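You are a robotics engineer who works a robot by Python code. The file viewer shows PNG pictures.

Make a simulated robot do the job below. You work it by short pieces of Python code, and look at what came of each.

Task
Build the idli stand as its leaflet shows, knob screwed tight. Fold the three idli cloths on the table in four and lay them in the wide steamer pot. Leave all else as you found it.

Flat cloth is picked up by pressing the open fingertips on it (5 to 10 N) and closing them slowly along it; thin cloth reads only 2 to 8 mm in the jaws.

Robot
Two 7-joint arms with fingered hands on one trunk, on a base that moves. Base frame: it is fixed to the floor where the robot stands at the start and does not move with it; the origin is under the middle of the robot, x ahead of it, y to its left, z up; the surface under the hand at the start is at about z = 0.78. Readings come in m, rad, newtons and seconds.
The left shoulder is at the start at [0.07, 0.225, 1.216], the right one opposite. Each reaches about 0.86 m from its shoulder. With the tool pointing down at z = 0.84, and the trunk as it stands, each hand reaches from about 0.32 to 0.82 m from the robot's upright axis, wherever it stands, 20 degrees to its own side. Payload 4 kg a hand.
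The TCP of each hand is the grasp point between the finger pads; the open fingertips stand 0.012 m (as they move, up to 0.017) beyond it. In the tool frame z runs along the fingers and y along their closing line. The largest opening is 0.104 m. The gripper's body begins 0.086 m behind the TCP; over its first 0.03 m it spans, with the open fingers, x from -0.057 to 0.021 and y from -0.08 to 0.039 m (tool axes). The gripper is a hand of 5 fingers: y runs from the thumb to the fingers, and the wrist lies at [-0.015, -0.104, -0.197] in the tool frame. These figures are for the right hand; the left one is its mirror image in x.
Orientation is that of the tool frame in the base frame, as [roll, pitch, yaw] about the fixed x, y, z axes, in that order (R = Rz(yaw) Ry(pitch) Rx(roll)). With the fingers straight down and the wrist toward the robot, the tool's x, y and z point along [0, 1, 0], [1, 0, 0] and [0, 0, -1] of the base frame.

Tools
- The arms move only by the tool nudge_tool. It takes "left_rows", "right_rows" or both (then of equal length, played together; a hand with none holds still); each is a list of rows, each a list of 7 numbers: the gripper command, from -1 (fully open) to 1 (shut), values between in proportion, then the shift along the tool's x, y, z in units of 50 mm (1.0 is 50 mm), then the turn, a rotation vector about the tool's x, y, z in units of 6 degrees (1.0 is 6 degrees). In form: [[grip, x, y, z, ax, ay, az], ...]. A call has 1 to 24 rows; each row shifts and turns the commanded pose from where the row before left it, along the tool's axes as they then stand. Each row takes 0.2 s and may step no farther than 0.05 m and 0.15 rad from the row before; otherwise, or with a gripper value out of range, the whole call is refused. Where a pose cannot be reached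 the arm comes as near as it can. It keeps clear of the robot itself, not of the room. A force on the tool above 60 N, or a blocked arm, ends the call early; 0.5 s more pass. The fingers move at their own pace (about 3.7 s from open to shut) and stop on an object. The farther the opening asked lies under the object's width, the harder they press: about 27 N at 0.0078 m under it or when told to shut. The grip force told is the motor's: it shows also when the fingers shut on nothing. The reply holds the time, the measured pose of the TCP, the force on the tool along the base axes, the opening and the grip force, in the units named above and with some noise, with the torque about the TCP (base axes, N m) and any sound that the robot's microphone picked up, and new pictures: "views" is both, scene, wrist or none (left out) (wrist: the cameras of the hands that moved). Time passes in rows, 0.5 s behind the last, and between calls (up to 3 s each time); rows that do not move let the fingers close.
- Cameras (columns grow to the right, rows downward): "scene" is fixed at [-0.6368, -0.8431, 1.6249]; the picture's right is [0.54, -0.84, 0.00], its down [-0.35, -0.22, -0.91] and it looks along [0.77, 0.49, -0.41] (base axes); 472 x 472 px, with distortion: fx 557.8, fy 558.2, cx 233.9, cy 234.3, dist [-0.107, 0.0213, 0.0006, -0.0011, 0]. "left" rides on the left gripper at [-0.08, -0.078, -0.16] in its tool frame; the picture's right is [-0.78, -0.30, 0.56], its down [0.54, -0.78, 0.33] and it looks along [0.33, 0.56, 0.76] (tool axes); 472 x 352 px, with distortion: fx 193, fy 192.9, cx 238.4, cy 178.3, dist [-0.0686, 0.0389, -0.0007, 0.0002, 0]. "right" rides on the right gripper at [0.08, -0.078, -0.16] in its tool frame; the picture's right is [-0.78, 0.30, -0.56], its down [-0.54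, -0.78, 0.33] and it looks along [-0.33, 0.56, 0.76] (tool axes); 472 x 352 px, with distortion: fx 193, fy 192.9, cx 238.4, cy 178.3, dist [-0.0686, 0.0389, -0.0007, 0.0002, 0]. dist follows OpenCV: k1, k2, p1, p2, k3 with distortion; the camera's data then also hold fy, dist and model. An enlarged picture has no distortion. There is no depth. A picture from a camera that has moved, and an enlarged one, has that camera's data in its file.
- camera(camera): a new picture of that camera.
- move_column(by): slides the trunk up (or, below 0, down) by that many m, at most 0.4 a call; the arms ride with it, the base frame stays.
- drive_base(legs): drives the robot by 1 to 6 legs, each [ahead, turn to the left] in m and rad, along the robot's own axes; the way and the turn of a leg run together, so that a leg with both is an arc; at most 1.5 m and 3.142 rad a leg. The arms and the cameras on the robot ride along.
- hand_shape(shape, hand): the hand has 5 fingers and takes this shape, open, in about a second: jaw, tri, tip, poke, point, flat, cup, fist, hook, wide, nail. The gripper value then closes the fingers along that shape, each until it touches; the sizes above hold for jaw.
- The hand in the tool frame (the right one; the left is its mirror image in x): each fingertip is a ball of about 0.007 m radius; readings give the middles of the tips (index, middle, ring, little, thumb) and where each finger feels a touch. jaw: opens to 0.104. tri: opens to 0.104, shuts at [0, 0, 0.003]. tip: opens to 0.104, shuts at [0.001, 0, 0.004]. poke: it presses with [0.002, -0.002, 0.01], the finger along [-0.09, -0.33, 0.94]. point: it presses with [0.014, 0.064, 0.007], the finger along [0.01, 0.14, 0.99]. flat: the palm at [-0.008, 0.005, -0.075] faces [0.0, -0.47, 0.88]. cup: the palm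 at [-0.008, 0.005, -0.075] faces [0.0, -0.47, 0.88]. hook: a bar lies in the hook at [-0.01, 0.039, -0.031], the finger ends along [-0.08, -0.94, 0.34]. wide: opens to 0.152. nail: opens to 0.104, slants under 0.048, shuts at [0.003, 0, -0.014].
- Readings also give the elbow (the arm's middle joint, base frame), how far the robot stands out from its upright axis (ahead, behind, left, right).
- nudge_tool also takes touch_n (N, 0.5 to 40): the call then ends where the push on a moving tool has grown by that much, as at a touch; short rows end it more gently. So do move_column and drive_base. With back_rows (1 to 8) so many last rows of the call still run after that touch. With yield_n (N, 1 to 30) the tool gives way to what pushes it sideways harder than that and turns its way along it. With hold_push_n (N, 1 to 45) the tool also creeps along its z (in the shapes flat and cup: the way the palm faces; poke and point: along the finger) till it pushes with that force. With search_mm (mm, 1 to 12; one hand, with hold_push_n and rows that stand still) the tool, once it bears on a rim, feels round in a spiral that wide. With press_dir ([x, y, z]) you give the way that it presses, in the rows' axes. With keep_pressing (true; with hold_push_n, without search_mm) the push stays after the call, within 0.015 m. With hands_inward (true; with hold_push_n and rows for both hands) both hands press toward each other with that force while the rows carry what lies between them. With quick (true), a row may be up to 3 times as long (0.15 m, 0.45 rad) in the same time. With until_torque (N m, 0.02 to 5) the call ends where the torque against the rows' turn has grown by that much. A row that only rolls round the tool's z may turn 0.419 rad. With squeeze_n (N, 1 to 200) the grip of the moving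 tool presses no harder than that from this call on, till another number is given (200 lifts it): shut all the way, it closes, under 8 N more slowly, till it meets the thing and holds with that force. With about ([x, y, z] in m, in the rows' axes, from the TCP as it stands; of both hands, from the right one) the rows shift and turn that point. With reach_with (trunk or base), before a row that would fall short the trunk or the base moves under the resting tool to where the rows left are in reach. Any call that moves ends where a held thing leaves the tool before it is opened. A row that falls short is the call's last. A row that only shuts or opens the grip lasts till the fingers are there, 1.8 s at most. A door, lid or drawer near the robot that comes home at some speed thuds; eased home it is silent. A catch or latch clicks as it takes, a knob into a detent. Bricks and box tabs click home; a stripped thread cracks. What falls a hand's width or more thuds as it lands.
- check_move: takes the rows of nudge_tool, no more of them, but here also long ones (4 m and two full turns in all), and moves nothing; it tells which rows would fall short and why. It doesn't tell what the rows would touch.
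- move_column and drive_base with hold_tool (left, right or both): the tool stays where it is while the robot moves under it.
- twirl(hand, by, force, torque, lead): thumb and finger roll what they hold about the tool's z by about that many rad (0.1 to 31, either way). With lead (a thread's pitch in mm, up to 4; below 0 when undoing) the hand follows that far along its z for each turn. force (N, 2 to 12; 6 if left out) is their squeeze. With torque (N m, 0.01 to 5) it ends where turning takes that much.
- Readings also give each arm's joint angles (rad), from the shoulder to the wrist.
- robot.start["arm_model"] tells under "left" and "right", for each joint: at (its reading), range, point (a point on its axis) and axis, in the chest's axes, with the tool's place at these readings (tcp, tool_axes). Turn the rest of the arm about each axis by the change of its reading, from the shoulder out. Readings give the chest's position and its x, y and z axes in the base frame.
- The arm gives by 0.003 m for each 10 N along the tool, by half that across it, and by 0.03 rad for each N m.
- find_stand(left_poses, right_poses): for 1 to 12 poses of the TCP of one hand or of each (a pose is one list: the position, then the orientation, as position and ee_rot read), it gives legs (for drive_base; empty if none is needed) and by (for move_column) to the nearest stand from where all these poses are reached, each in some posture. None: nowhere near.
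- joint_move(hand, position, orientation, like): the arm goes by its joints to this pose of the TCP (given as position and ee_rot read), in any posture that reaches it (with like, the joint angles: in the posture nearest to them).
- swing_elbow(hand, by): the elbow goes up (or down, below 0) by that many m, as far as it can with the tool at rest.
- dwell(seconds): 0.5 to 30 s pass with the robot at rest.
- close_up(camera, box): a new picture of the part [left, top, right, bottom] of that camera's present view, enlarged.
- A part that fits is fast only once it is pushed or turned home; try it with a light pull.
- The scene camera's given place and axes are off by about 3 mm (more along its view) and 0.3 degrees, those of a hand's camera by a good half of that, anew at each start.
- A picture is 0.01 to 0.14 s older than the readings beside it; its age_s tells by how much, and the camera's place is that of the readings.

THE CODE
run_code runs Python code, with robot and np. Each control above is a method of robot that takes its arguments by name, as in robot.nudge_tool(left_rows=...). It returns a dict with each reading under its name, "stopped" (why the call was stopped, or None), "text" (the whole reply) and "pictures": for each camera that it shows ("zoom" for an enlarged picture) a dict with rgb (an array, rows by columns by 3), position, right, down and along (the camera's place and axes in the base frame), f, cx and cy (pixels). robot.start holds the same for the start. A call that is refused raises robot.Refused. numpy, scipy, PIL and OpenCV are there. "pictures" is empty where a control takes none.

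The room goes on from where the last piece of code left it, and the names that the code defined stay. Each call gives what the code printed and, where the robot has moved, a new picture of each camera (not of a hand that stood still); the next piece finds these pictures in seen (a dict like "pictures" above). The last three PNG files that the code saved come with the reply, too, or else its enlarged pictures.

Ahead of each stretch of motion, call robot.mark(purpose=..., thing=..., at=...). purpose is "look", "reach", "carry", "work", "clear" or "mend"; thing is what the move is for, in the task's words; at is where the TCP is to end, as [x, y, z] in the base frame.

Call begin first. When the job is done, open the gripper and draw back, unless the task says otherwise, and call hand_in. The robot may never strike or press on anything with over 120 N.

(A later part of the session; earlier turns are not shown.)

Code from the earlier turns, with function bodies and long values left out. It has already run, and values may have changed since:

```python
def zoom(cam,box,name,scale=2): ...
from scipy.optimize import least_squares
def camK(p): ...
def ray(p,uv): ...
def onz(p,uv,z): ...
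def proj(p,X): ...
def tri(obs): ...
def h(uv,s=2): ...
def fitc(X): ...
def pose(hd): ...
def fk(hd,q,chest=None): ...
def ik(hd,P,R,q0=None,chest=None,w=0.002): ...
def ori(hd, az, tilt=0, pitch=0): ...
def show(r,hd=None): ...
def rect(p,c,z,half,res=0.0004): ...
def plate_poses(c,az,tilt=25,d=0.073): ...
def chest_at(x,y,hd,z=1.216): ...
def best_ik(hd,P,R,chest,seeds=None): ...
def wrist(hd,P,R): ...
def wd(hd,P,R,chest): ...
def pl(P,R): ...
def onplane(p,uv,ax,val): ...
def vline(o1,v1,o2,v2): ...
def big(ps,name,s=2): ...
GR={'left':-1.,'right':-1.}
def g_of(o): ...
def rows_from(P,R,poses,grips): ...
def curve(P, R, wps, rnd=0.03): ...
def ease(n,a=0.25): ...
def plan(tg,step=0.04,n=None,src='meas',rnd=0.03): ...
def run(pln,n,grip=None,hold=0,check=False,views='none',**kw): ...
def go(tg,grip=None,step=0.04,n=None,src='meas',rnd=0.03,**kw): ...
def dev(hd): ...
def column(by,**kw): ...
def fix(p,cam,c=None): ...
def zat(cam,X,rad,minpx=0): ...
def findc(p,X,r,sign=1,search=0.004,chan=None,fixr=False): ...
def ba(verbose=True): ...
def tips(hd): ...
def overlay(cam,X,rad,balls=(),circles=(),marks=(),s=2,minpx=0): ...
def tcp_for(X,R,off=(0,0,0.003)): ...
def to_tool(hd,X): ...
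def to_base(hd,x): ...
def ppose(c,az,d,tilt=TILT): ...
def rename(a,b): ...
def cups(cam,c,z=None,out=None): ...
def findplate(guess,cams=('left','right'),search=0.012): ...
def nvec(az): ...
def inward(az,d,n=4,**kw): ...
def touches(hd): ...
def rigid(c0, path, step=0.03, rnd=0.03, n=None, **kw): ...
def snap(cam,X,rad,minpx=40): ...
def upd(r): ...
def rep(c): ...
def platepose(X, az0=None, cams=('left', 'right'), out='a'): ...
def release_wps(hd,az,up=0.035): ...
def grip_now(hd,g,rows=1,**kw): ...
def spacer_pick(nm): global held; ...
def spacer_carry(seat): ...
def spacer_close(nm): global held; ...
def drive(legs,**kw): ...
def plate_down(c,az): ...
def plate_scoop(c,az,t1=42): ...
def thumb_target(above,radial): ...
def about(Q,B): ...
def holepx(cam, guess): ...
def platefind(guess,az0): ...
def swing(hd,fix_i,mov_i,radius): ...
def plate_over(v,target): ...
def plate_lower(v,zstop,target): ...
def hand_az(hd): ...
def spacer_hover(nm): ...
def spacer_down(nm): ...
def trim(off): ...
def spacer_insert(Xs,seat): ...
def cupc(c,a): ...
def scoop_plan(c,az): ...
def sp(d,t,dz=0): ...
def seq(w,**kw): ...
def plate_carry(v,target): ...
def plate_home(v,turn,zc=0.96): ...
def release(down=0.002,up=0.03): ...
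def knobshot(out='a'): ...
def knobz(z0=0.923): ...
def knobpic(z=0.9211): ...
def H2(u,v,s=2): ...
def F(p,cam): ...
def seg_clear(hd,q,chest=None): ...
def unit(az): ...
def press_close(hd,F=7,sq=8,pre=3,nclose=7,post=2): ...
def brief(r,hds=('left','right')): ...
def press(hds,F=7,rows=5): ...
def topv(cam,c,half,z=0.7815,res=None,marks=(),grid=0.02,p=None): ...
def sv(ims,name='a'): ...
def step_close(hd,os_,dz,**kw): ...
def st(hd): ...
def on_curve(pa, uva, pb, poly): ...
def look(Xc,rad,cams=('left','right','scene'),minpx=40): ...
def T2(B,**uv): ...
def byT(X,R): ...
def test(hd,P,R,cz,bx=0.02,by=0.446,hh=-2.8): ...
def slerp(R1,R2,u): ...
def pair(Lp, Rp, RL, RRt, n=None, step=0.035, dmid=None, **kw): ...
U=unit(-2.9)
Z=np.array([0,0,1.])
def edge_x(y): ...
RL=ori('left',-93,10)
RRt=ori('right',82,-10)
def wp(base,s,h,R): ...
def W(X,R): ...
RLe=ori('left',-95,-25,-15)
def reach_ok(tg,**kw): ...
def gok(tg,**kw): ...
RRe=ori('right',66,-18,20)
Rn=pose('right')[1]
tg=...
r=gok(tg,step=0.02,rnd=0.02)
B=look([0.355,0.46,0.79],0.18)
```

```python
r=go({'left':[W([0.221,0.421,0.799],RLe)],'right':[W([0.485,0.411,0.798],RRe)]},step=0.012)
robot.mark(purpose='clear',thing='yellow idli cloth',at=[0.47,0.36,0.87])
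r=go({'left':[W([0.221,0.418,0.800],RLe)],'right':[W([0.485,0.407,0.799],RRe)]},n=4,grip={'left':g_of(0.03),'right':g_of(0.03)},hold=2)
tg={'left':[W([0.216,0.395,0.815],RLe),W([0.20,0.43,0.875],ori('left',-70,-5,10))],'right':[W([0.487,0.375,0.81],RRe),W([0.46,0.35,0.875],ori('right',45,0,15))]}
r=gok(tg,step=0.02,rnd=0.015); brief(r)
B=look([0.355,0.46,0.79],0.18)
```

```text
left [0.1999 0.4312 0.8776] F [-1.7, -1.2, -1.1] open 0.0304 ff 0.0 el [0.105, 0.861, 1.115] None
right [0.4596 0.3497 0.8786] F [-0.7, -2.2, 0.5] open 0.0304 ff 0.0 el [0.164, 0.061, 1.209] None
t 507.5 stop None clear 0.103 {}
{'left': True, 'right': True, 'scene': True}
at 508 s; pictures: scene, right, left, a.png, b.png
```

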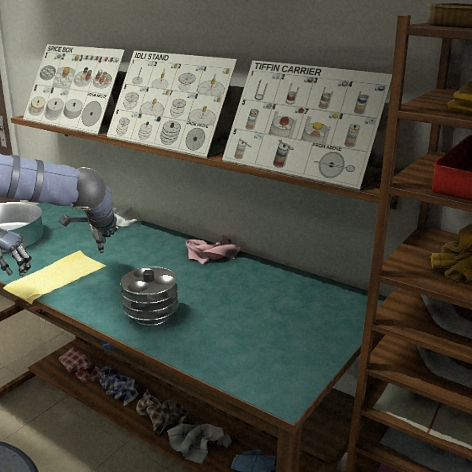

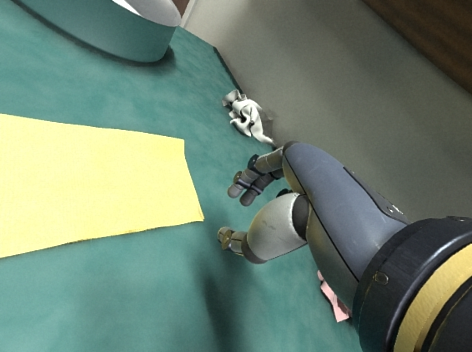

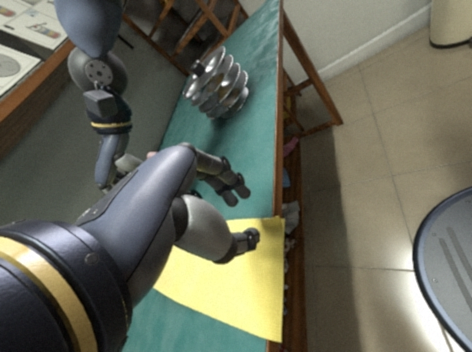

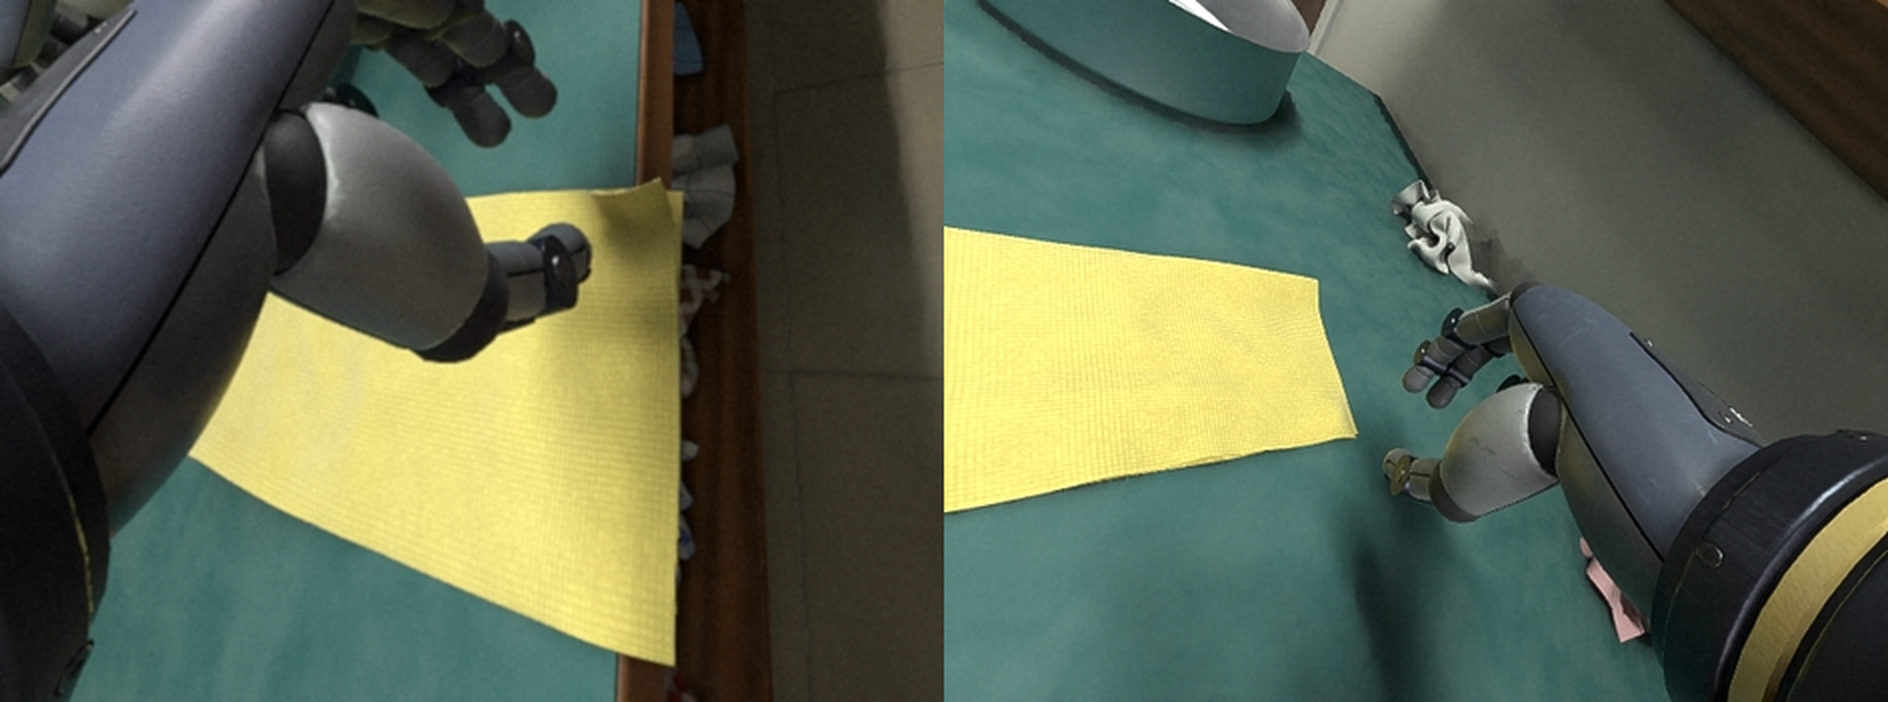

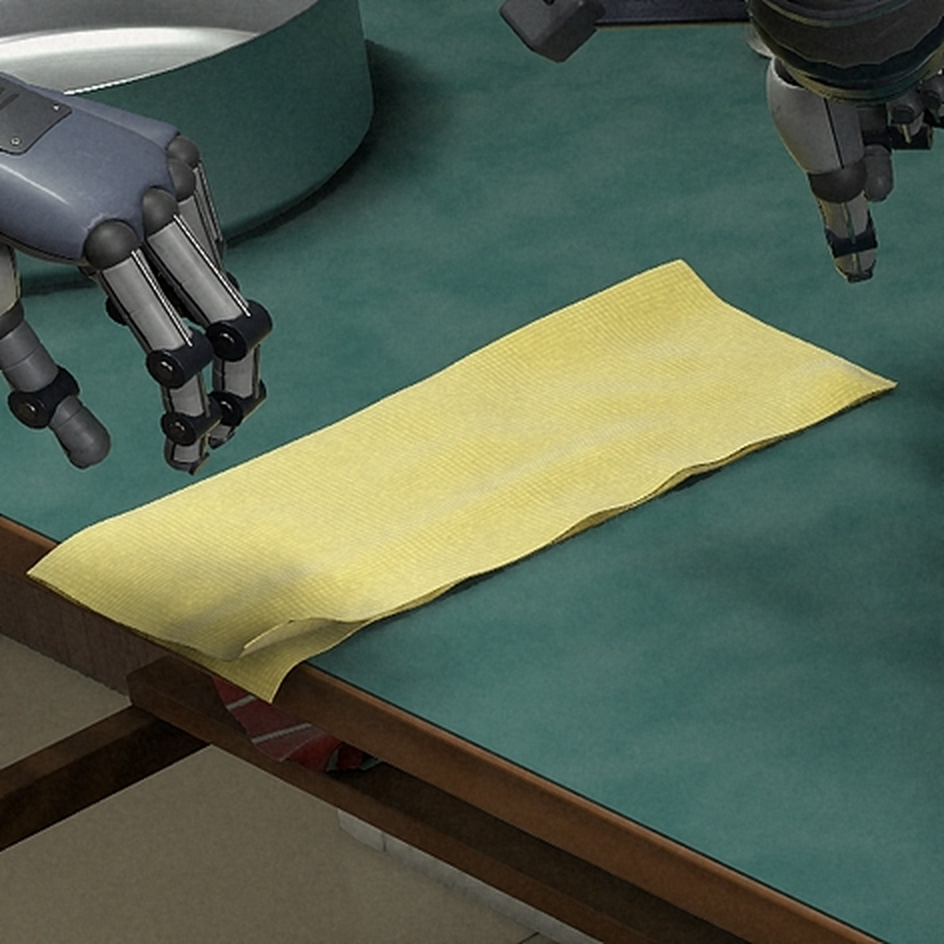

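```python
print('top corner',T2(B,left=(660,178),scene=(243,652)))
print('bottom near',T2(B,left=(683,192),scene=(273,702)))
print('fold near',T2(B,left=(675,667),scene=(25,572)))
for uv in [(637,60),(636,160),(617,680)]: print('edge',onz(B['left'],H2(*uv),0.7803).round(4))
def EP(y,d,z): return np.array([edge_x(y),y,0])+d*U+z*Z
def RE(hd,p,t=22): return ori(hd,-3,t,p)
def by_thumb(hd,X,R,o): return np.array(X)-R@np.array([0,-(o/2+0.008),0.003])
yy={'left':0.527,'right':0.426}
O=0.045
pre={hd:(by_thumb(hd,EP(yy[hd],-0.045,0.757),RE(hd,55),O),RE(hd,55)) for hd in yy}
tg={'left':[(np.array([0.165,0.50,0.86]),ori('left',-35,10,30)),pre['left']],
    'right':[(np.array([0.30,0.35,0.885]),ori('right',25,12,30)),(np.array([0.19,0.39,0.85]),ori('right',5,20,45)),pre['right']]}
robot.mark(purpose='reach',thing='yellow idli cloth',at=list(map(float,pre['right'][0])))
r=gok(tg,step=0.04,grip={'left':g_of(O),'right':g_of(O)}); brief(r)
B=look([0.22,0.475,0.78],0.10)
```

```text
top corner (array([0.208 , 0.4058, 0.7945]), [[0.9, 0.2], [0.7, -0.7]])
bottom near (array([0.2133, 0.403 , 0.7709]), [[-0.7, -0.2], [-0.6, 0.6]])
fold near (array([0.2193, 0.5483, 0.7761]), [[-0.7, -0.3], [-0.4, 0.4]])
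edge [0.2274 0.3436 0.7803]
edge [0.2283 0.3901 0.7803]
edge [0.2364 0.5544 0.7803]
left [0.204  0.5289 0.784 ] F [-0.4, -0.7, -2.2] open 0.0449 ff 0.1 el [-0.221, 0.649, 1.013] None
right [0.1986 0.4279 0.7838] F [-0.5, -0.4, 0.7] open 0.0442 ff 0.0 el [-0.227, 0.27, 1.009] None
t 510.8 stop None clear 0.332 {}
{'left': True, 'right': True, 'scene': True}
at 511 s; pictures: scene, right, left, a.png, b.png
```

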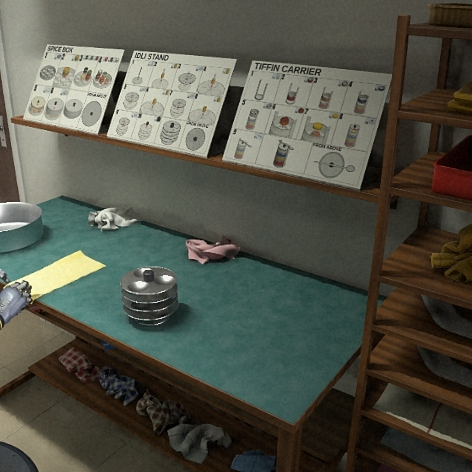

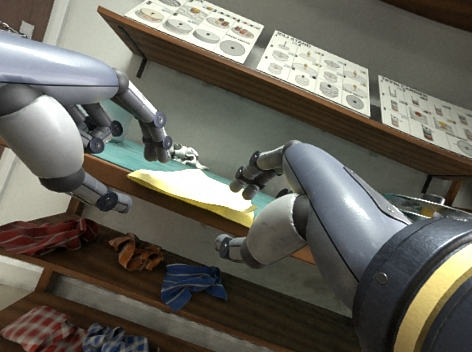

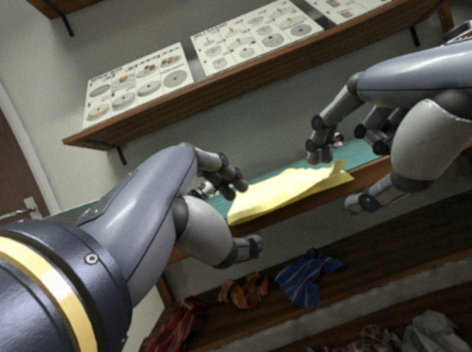

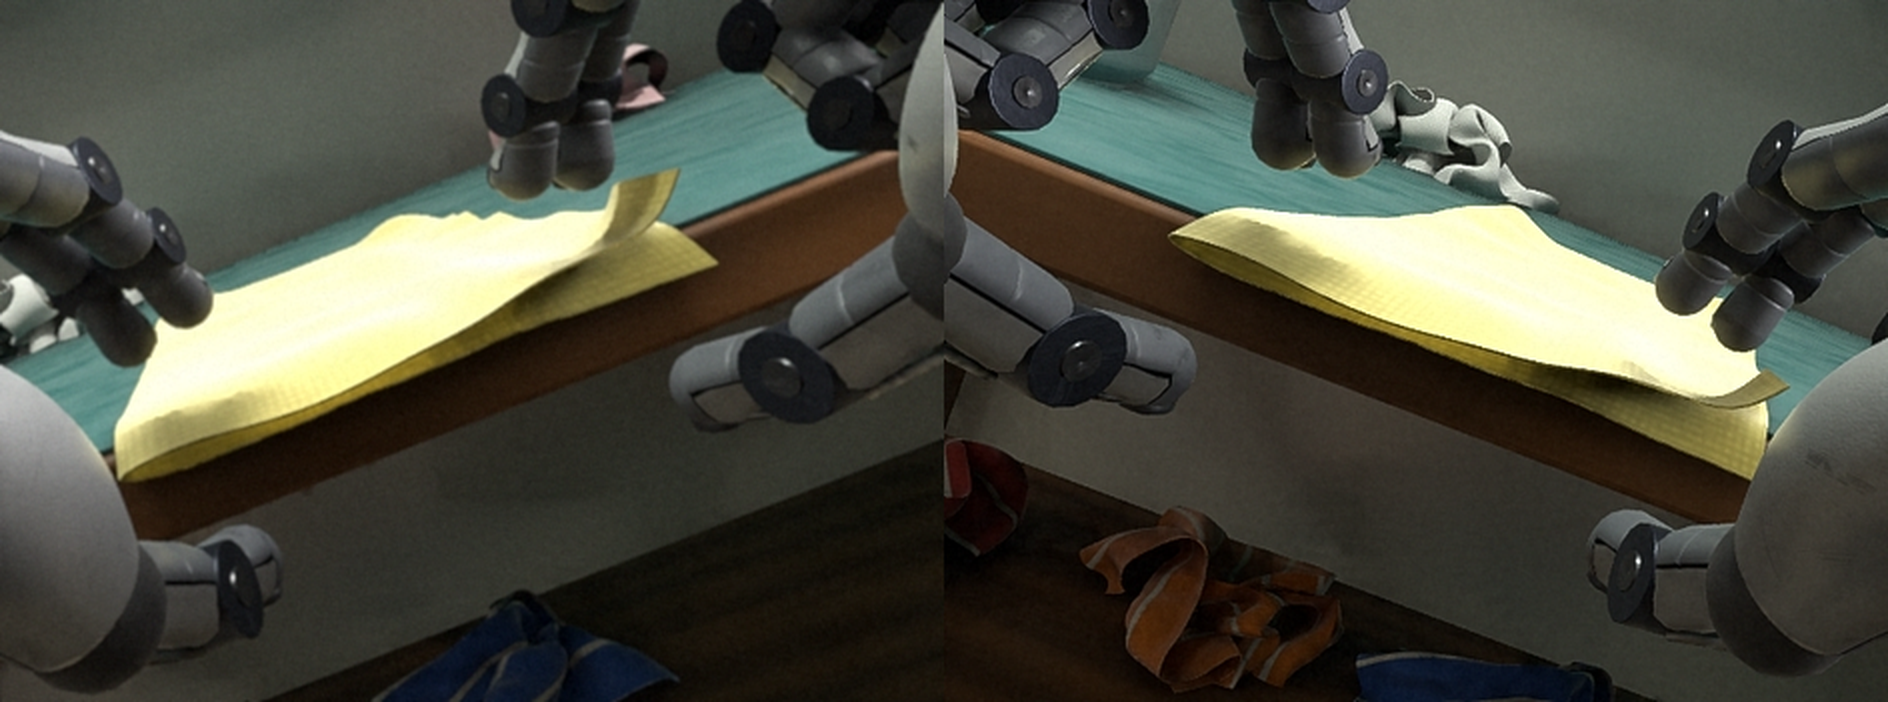

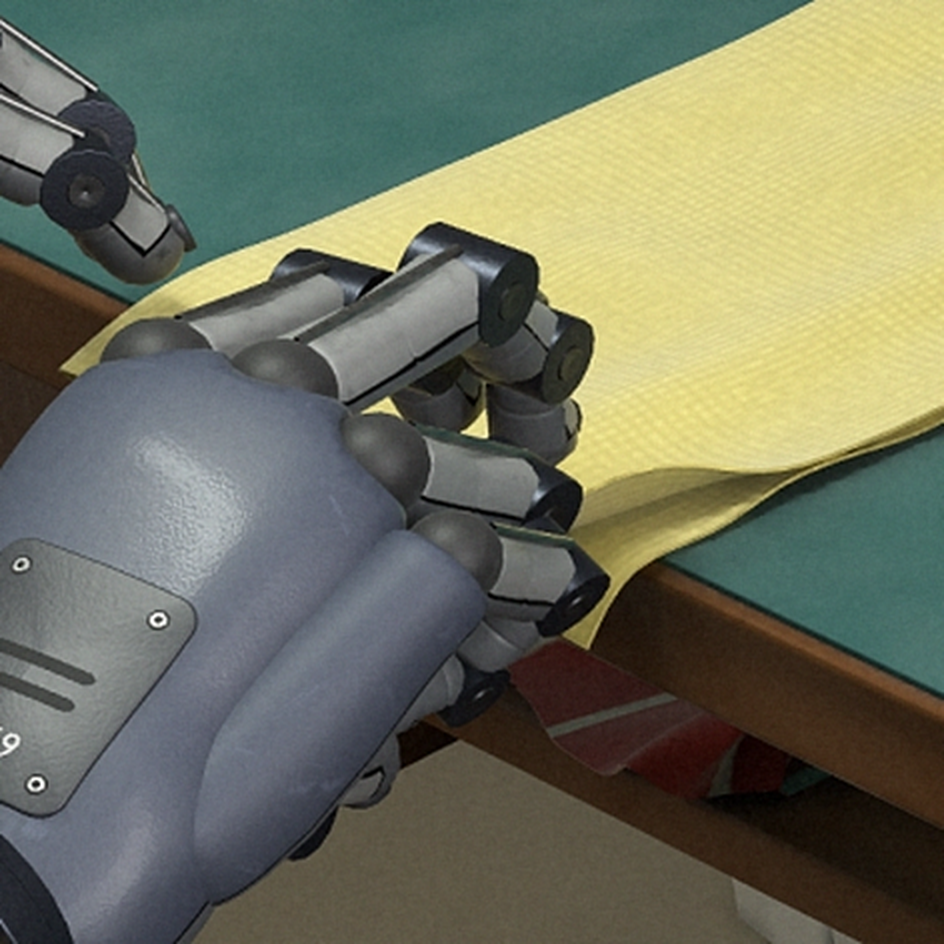

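```python
def edge_x(y): return 0.229+(y-0.403)*0.05
def edge_pinch(yy,O=0.045):
    r=go({hd:[(by_thumb(hd,EP(yy[hd],-0.0105,0.757),RE(hd,55),O),RE(hd,55))] for hd in yy},step=0.015)
    # (d, z, pitch, opening) of the thumb tip, one per row
    seq=[(-0.0105,0.761,54,0.040),(-0.0105,0.766,52,0.035),(-0.0105,0.771,49,0.030),(-0.0103,0.776,46,0.025),(-0.0098,0.780,43,0.020),(-0.0085,0.784,40,0.015),(-0.0065,0.787,37,0.010),(-0.005,0.7885,35,0.005),(-0.004,0.789,34,0.0)]
    pln={hd:(*pose(hd),[(by_thumb(hd,EP(yy[hd],d,z),RE(hd,p),o),RE(hd,p)) for d,z,p,o in seq]) for hd in yy}
    return run(pln,len(seq),grip={hd:[g_of(s[3]) for s in seq] for hd in yy},hold=3,squeeze_n=10)
robot.mark(purpose='reach',thing='yellow idli cloth',at=list(map(float,EP(0.426,0.0,0.793))))
r=edge_pinch(yy); brief(r)
B=look([0.235,0.475,0.79],0.085)
```

```text
left [0.2364 0.5281 0.7961] F [-0.3, -0.7, -2.2] open 0.0 ff 10.3 el [-0.212, 0.72, 1.012] None
right [0.2307 0.4252 0.7961] F [1.2, -3.8, 0.8] open 0.0 ff 9.5 el [-0.231, 0.26, 1.009] None
t 514.6 stop None clear 0.291 {'left_mean force': [-0.81, -0.69, -2.73], 'right_mean force': [1.27, -3.44, 0.47]}
{'left': True, 'right': True, 'scene': True}
at 515 s; pictures: scene, right, left, a.png, b.png
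```

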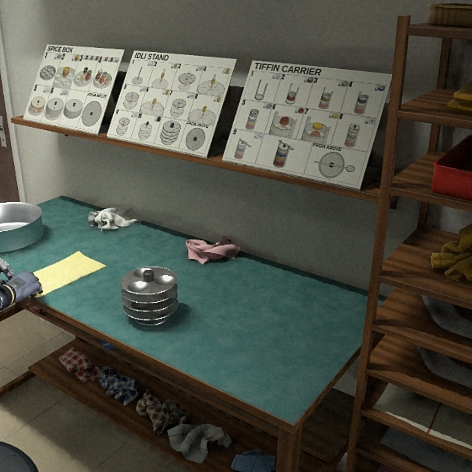

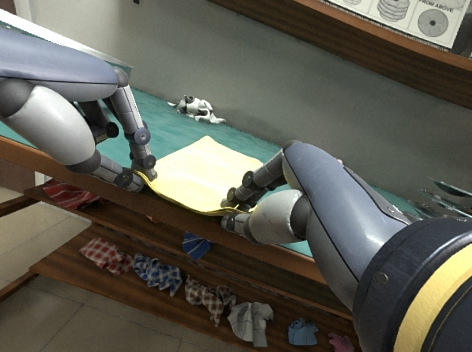

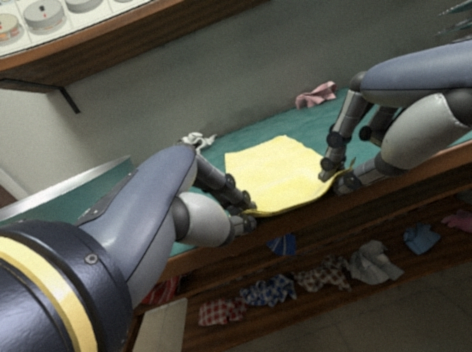

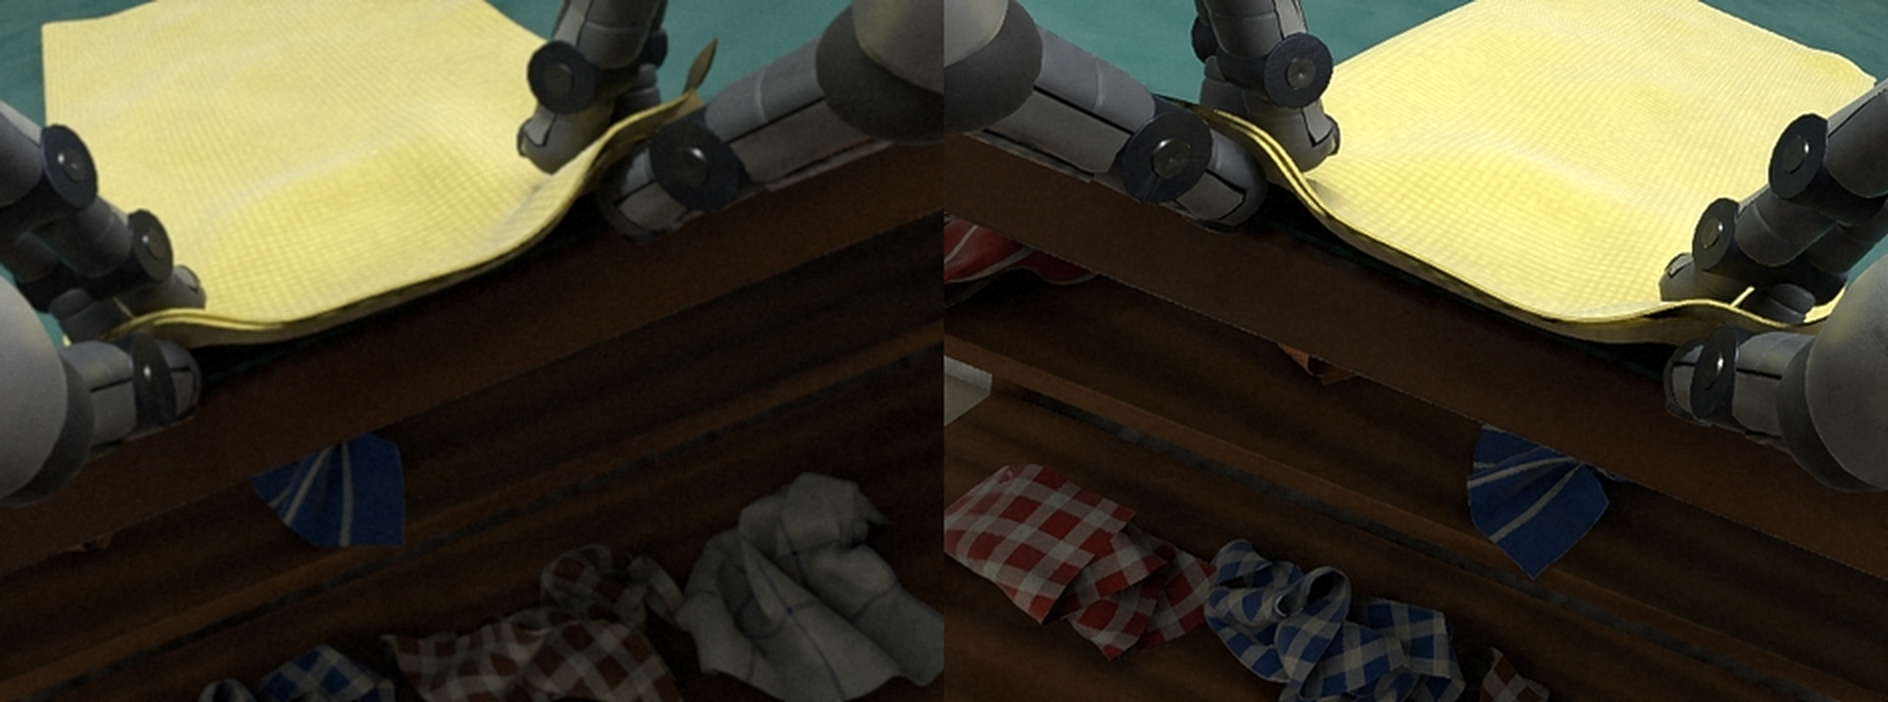

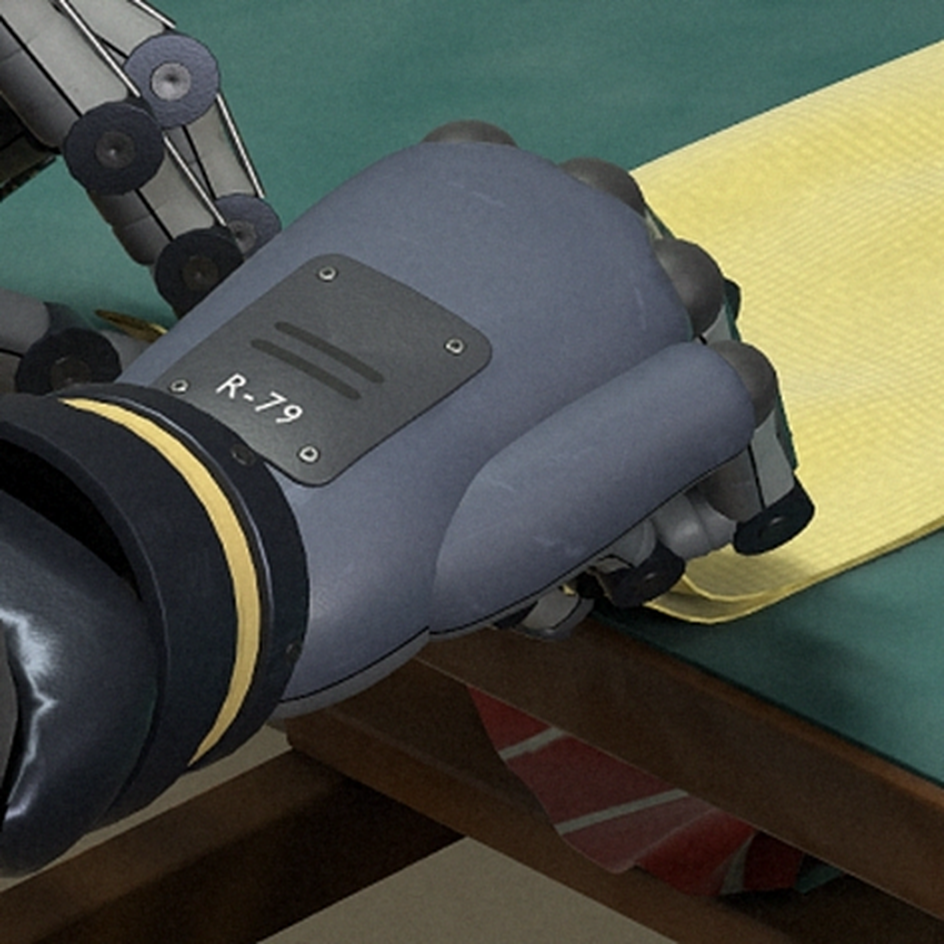

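```python
def duo(c,az,pitch,sep,tilt=22,dz=0):
    c=np.array(c,float); v=unit(az+90)
    return {'left':W(c+v*sep/2+Z*dz/2,ori('left',az,tilt,pitch)),'right':W(c-v*sep/2-Z*dz/2,ori('right',az,tilt,pitch))}
def duopath(*ds): return {hd:[d[hd] for d in ds] for hd in ('left','right')}
SEP=0.104
tg=duopath(duo([0.26,0.475,0.86],-3,30,SEP),duo([0.39,0.468,1.04],-3,18,SEP),duo([0.40,0.468,1.18],-3,12,SEP))
robot.mark(purpose='carry',thing='yellow idli cloth',at=[0.40,0.416,1.18])
r=gok(tg,step=0.035); brief(r)
B=look([0.40,0.468,1.03],0.17)
```

```text
left [0.4024 0.5213 1.1823] F [0.2, -2.4, -1.4] open 0.0 ff 9.9 el [0.144, 0.76, 1.087] None
right [0.3982 0.4143 1.1813] F [1.2, -0.2, 1.7] open 0.0 ff 10.1 el [0.144, 0.155, 1.105] None
t 518.7 stop None clear 0.177 {}
{'left': True, 'right': True, 'scene': True}
at 520 s; pictures: scene, right, left, a.png, b.png
```

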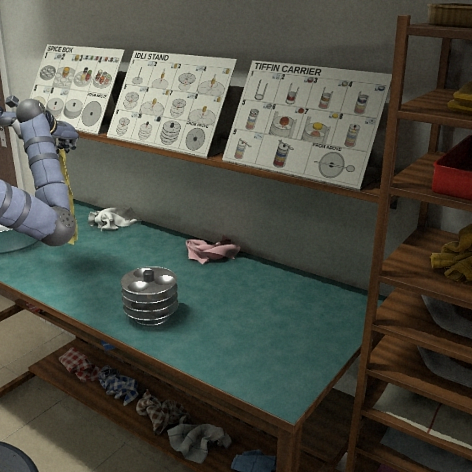

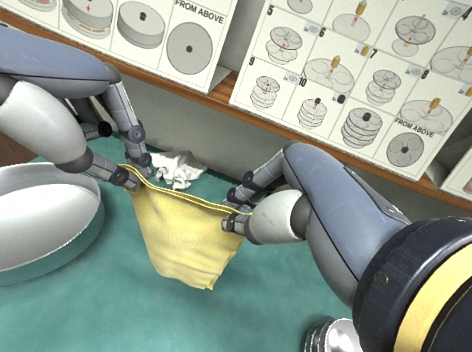

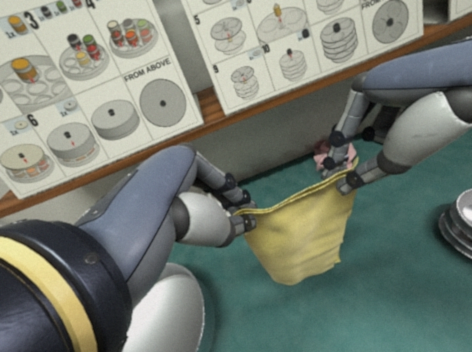

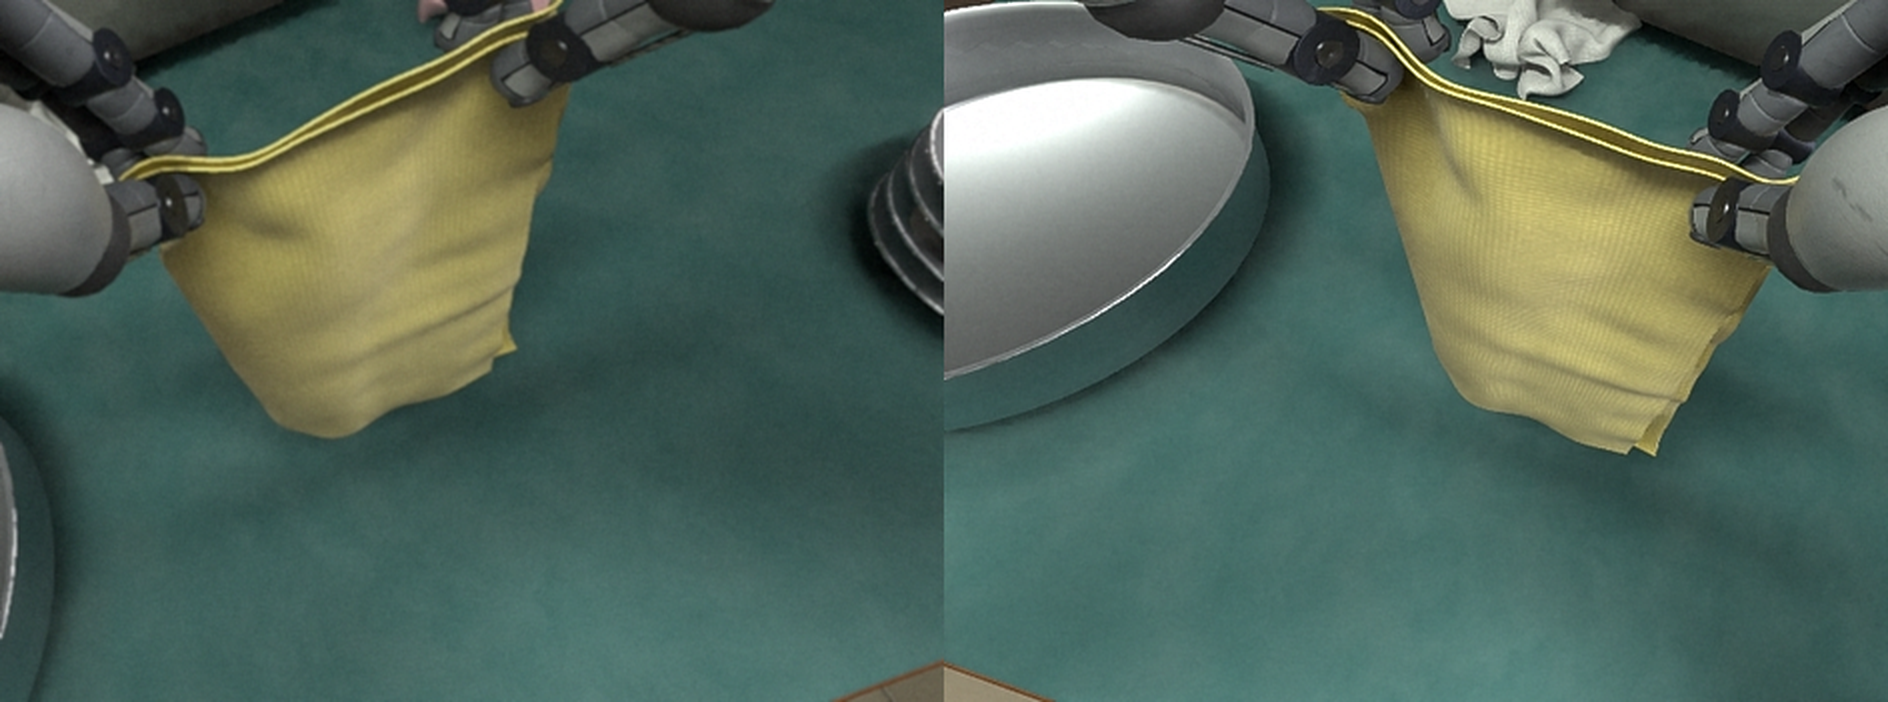

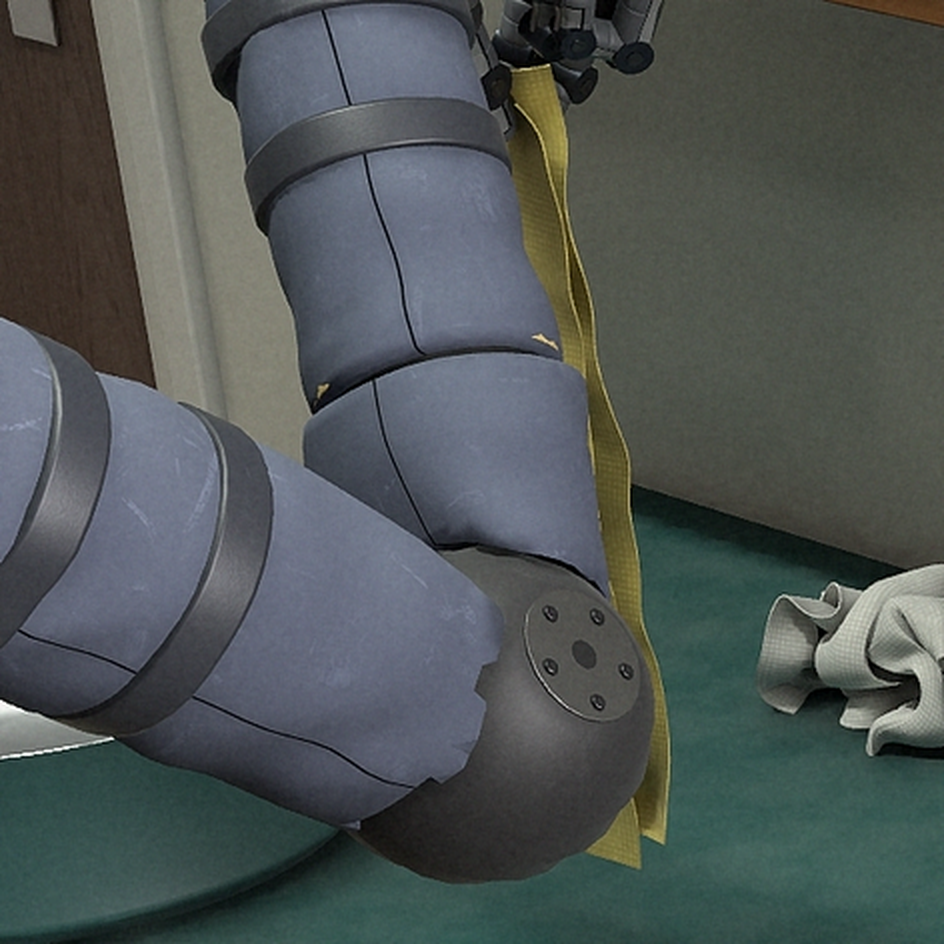

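```python
print(T2(B,left=(515,350),right=(1657-944,457),scene=(667,843)),T2(B,left=(491,372),right=(1628-944,455),scene=(640,868)))
robot.mark(purpose='carry',thing='yellow idli cloth',at=[0.47,0.80,1.18])
r=drive([[0.16,0.70]]); brief(r)
r=upd(robot.dwell(seconds=0.5))
B=look([0.448,0.84,0.85],0.19)
```

```text
(array([0.396 , 0.3843, 0.906 ]), [[-0.4, -0.7], [0.3, 0.1], [-1.1, 0.5]]) (array([0.395 , 0.3993, 0.8926]), [[-0.9, -1.2], [0.1, 1.0], [-0.8, 0.3]])
base [-0.0125, 0.499, 0.665] None
left [0.3691 0.9214 1.1826] F [-0.4, -0.2, -2.6] open 0.0 ff 10.2 el [0.018, 0.933, 1.087] None
right [0.4356 0.8378 1.1814] F [1.5, 0.2, -0.3] open 0.0 ff 10.1 el [0.413, 0.476, 1.104] None
t 523.1 stop None clear 0.330 {}
{'left': True, 'right': True, 'scene': False}
at 524 s; pictures: scene, right, left, a.png
```

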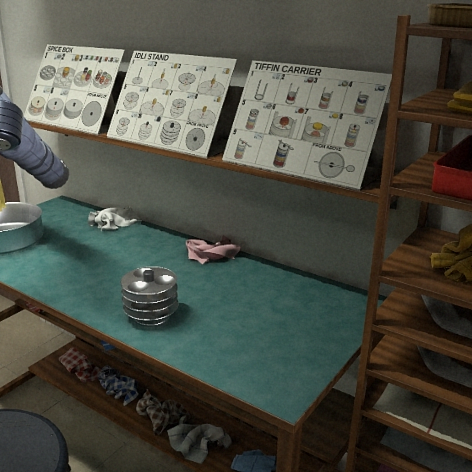

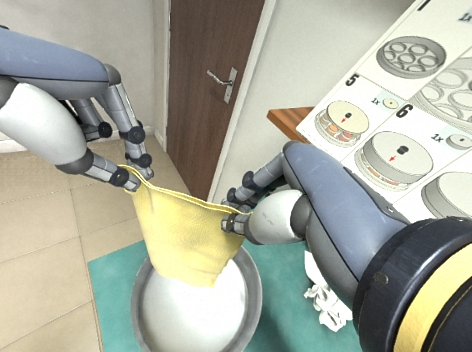

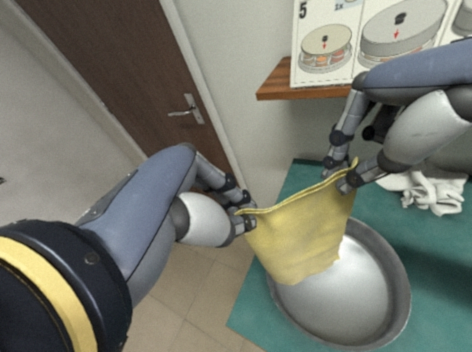

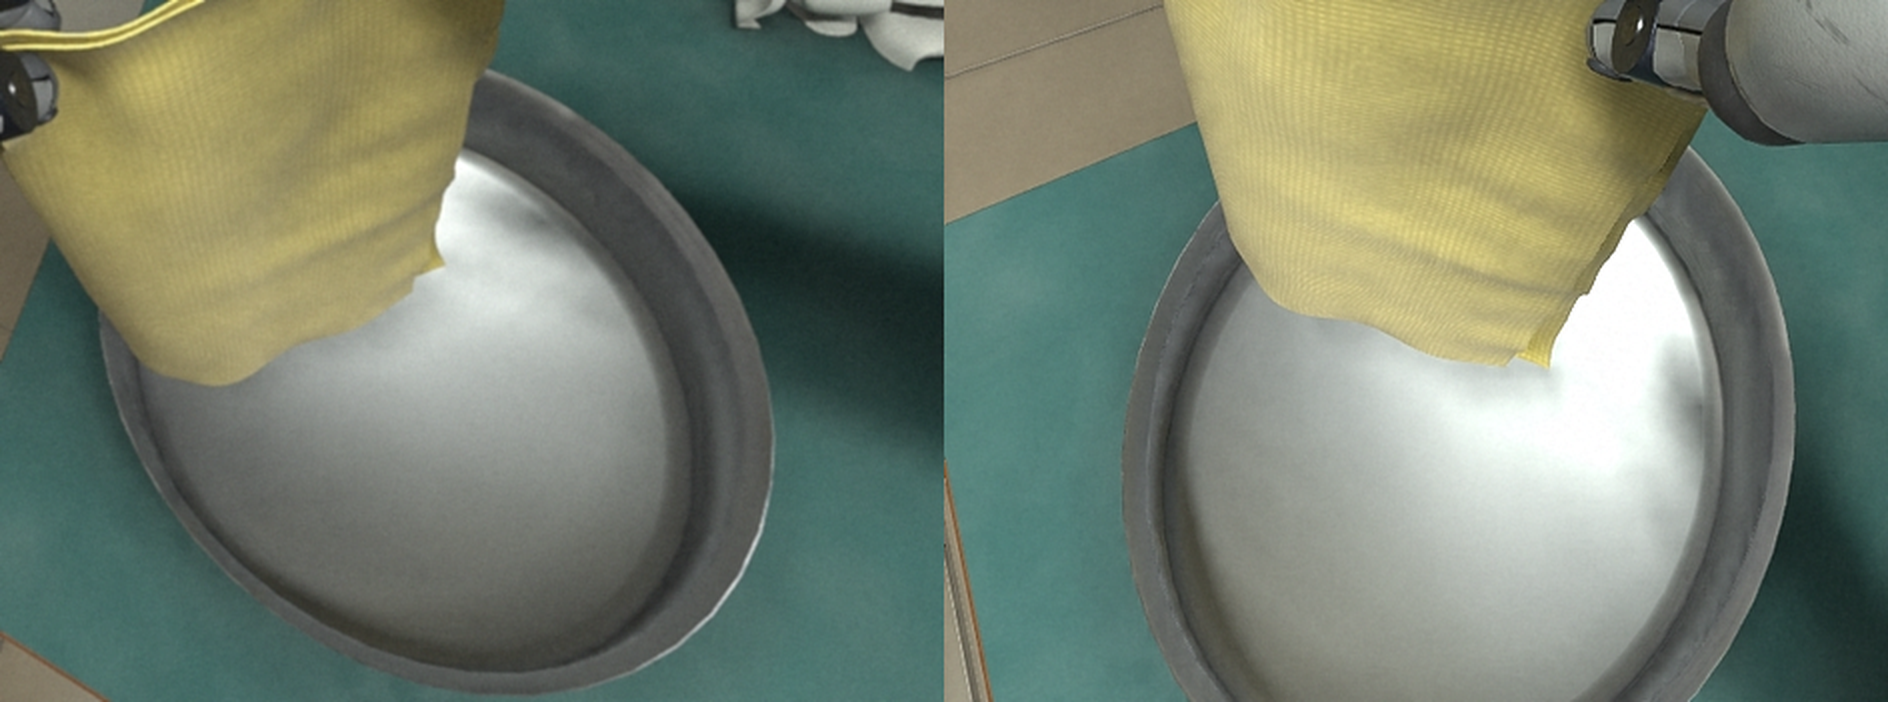

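```python
zs=zoom('scene',[0,190,70,260],'b'); zs=fix(zs,'scene')
rimL=[(490,70),(570,110),(660,190),(730,295),(765,390),(775,460),(760,540),(715,615),(640,668),(560,692),(480,692),(380,663),(270,603),(180,515),(120,410),(100,320)]
rimR=[(1220,203),(1170,275),(1135,370),(1122,480),(1135,590),(1165,670),(1690,148),(1745,215),(1780,300),(1796,410),(1785,520),(1755,610),(1705,685)]
obs=[(B['left'],H2(*p)) for p in rimL]+[(B['right'],H2(p[0]-944,p[1])) for p in rimR]
def res(x,obs):
    return [np.linalg.norm(onz(p,uv,x[2])[:2]-x[:2])-x[3] for p,uv in obs]
for z in (0.85,0.86,0.87,0.88):
    s=least_squares(lambda y:res(np.r_[y[:2],z,y[2]],obs),[0.448,0.84,0.142]); print(z,s.x.round(4),np.std(s.fun).round(4))
flL=[(460,158),(540,200),(620,290),(662,400),(662,490),(630,570),(560,630),(470,645),(370,625),(260,560),(180,460)]
flR=[(1635,222),(1685,290),(1705,380),(1703,470),(1680,570),(1630,660),(1240,270),(1195,360),(1182,470),(1200,580),(1240,670)]
obs2=[(B['left'],H2(*p)) for p in flL]+[(B['right'],H2(p[0]-944,p[1])) for p in flR]
s=least_squares(lambda y:res(np.r_[y[:2],0.785,y[2]],obs2),[0.448,0.84,0.13]); print(s.x.round(4),np.std(s.fun).round(4))
```

```text
0.85 [0.455  0.8368 0.1455] 0.0017
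0.86 [0.4522 0.8364 0.1426] 0.0013
0.87 [0.4494 0.8359 0.1396] 0.0011
0.88 [0.4467 0.8355 0.1367] 0.0013
[0.4515 0.8388 0.1269] 0.0023
at 524 s; pictures: b.png
```

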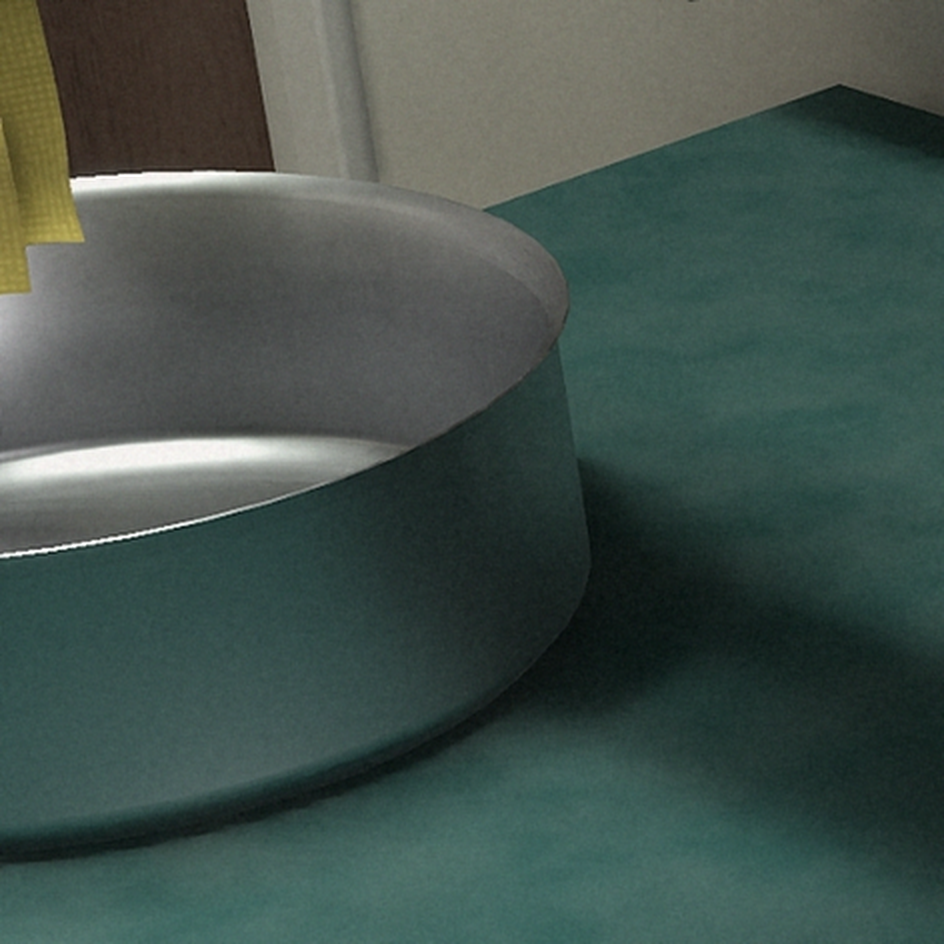

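```python
POT=np.array([0.449,0.836,0.785]); AZP=37.0
def duo(c,az,pitch,sep,tilt=22,dz=0,toe=0):
    c=np.array(c,float); v=unit(az+90)
    return {'left':W(c+v*sep/2+Z*dz/2,ori('left',az-toe,tilt,pitch)),'right':W(c-v*sep/2-Z*dz/2,ori('right',az+toe,tilt,pitch))}
def PP(f,h,lat=0): return POT+f*unit(AZP)+lat*unit(AZP+90)+h*Z
def handpts(hd,P,R,o=0.0):
    y=o/2+0.007
    S=[(0.009,y,0.004,0.009),(-0.009,y,0.004,0.009),(0.01,y+0.012,-0.014,0.011),(-0.01,y+0.012,-0.014,0.011),(0.011,y*0.7+0.026,-0.038,0.011),(-0.01,y*0.7+0.026,-0.038,0.011),(0.012,0.028,-0.08,0.012),(-0.01,0.03,-0.08,0.012),
       (-0.028,0.025,-0.046,0.01),(-0.027,0.003,-0.042,0.01),(-0.044,0.018,-0.055,0.01),(-0.04,0.002,-0.052,0.01),(-0.046,0.02,-0.088,0.012),(-0.044,-0.005,-0.095,0.014),(-0.042,-0.02,-0.118,0.016),(-0.043,0.005,-0.118,0.015),
       (0,-y-0.001,0.003,0.009),(0,-y-0.013,-0.018,0.012),(0,-0.036-o*0.2,-0.05,0.016),(0,-0.052,-0.082,0.024),(-0.01,-0.055,-0.14,0.036),(0.08,-0.078,-0.16,0.025)]
    S=np.array(S); 
    if hd=='left': S[:,0]*=-1
    return P+S[:,:3]@R.T,S[:,3]
def pot_clear(hd,P,R,o=0.0):
    X,rad=handpts(hd,P,R,o); rr=np.linalg.norm(X[:,:2]-POT[:2],axis=1)
    dr=np.maximum(np.maximum(0.135-rr,rr-0.141),0); dz=np.maximum(X[:,2]-0.871,0)
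    d=np.hypot(dr,dz)-rad; return round(d.min(),4),int(d.argmin())
for f,hh in ((0.03,0.03),(0.035,0.025),(0.03,0.04),(-0.02,0.075),(-0.088,0.139)):
    d=duo(PP(f,hh),AZP,3,SEP,14,toe=12); print(f,hh,[pot_clear(hd,*d[hd],0.026) for hd in d],np.linalg.norm(handpts('left',*d['left'])[0][-1]-handpts('right',*d['right'])[0][-1]).round(3))
Ls=0.279; f0=0.062
tg=duopath(duo(PP(f0+0.008,Ls+0.03),AZP,10,SEP,16,toe=8))
robot.mark(purpose='carry',thing='yellow idli cloth',at=list(map(float,PP(0.03,0.03,-0.052))))
r=gok(tg,step=0.025,hold=2)
tg=duopath(*[duo(PP(f0-s,hh),AZP,8,SEP,15,toe=11) for s,hh in [(-0.006,Ls),(0.035,Ls-0.024),(0.15,Ls-0.138)]])
r=gok(tg,step=0.02,rnd=0.015); brief(r)
B=look(PP(0,0.02),0.15,cams=('left','right'))
```

```text
0.03 0.03 [(np.float64(0.0062), 10), (np.float64(0.0062), 10)] 0.066
0.035 0.025 [(np.float64(0.0037), 10), (np.float64(0.0037), 10)] 0.066
0.03 0.04 [(np.float64(0.0062), 10), (np.float64(0.0062), 10)] 0.066
-0.02 0.075 [(np.float64(0.0354), 11), (np.float64(0.0354), 11)] 0.066
-0.088 0.139 [(np.float64(0.0444), 16), (np.float64(0.0444), 16)] 0.066
left [0.3456 0.8251 0.9295] F [1.8, -2.1, -0.3] open 0.0 ff 9.9 el [-0.096, 0.859, 1.013] None
right [0.4107 0.7404 0.9283] F [0.1, -1.4, -1.6] open 0.0 ff 9.9 el [0.332, 0.301, 1.026] None
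t 530.3 stop None clear 0.137 {}
{'left': True, 'right': True}
at 530 s; pictures: scene, right, left, a.png
```

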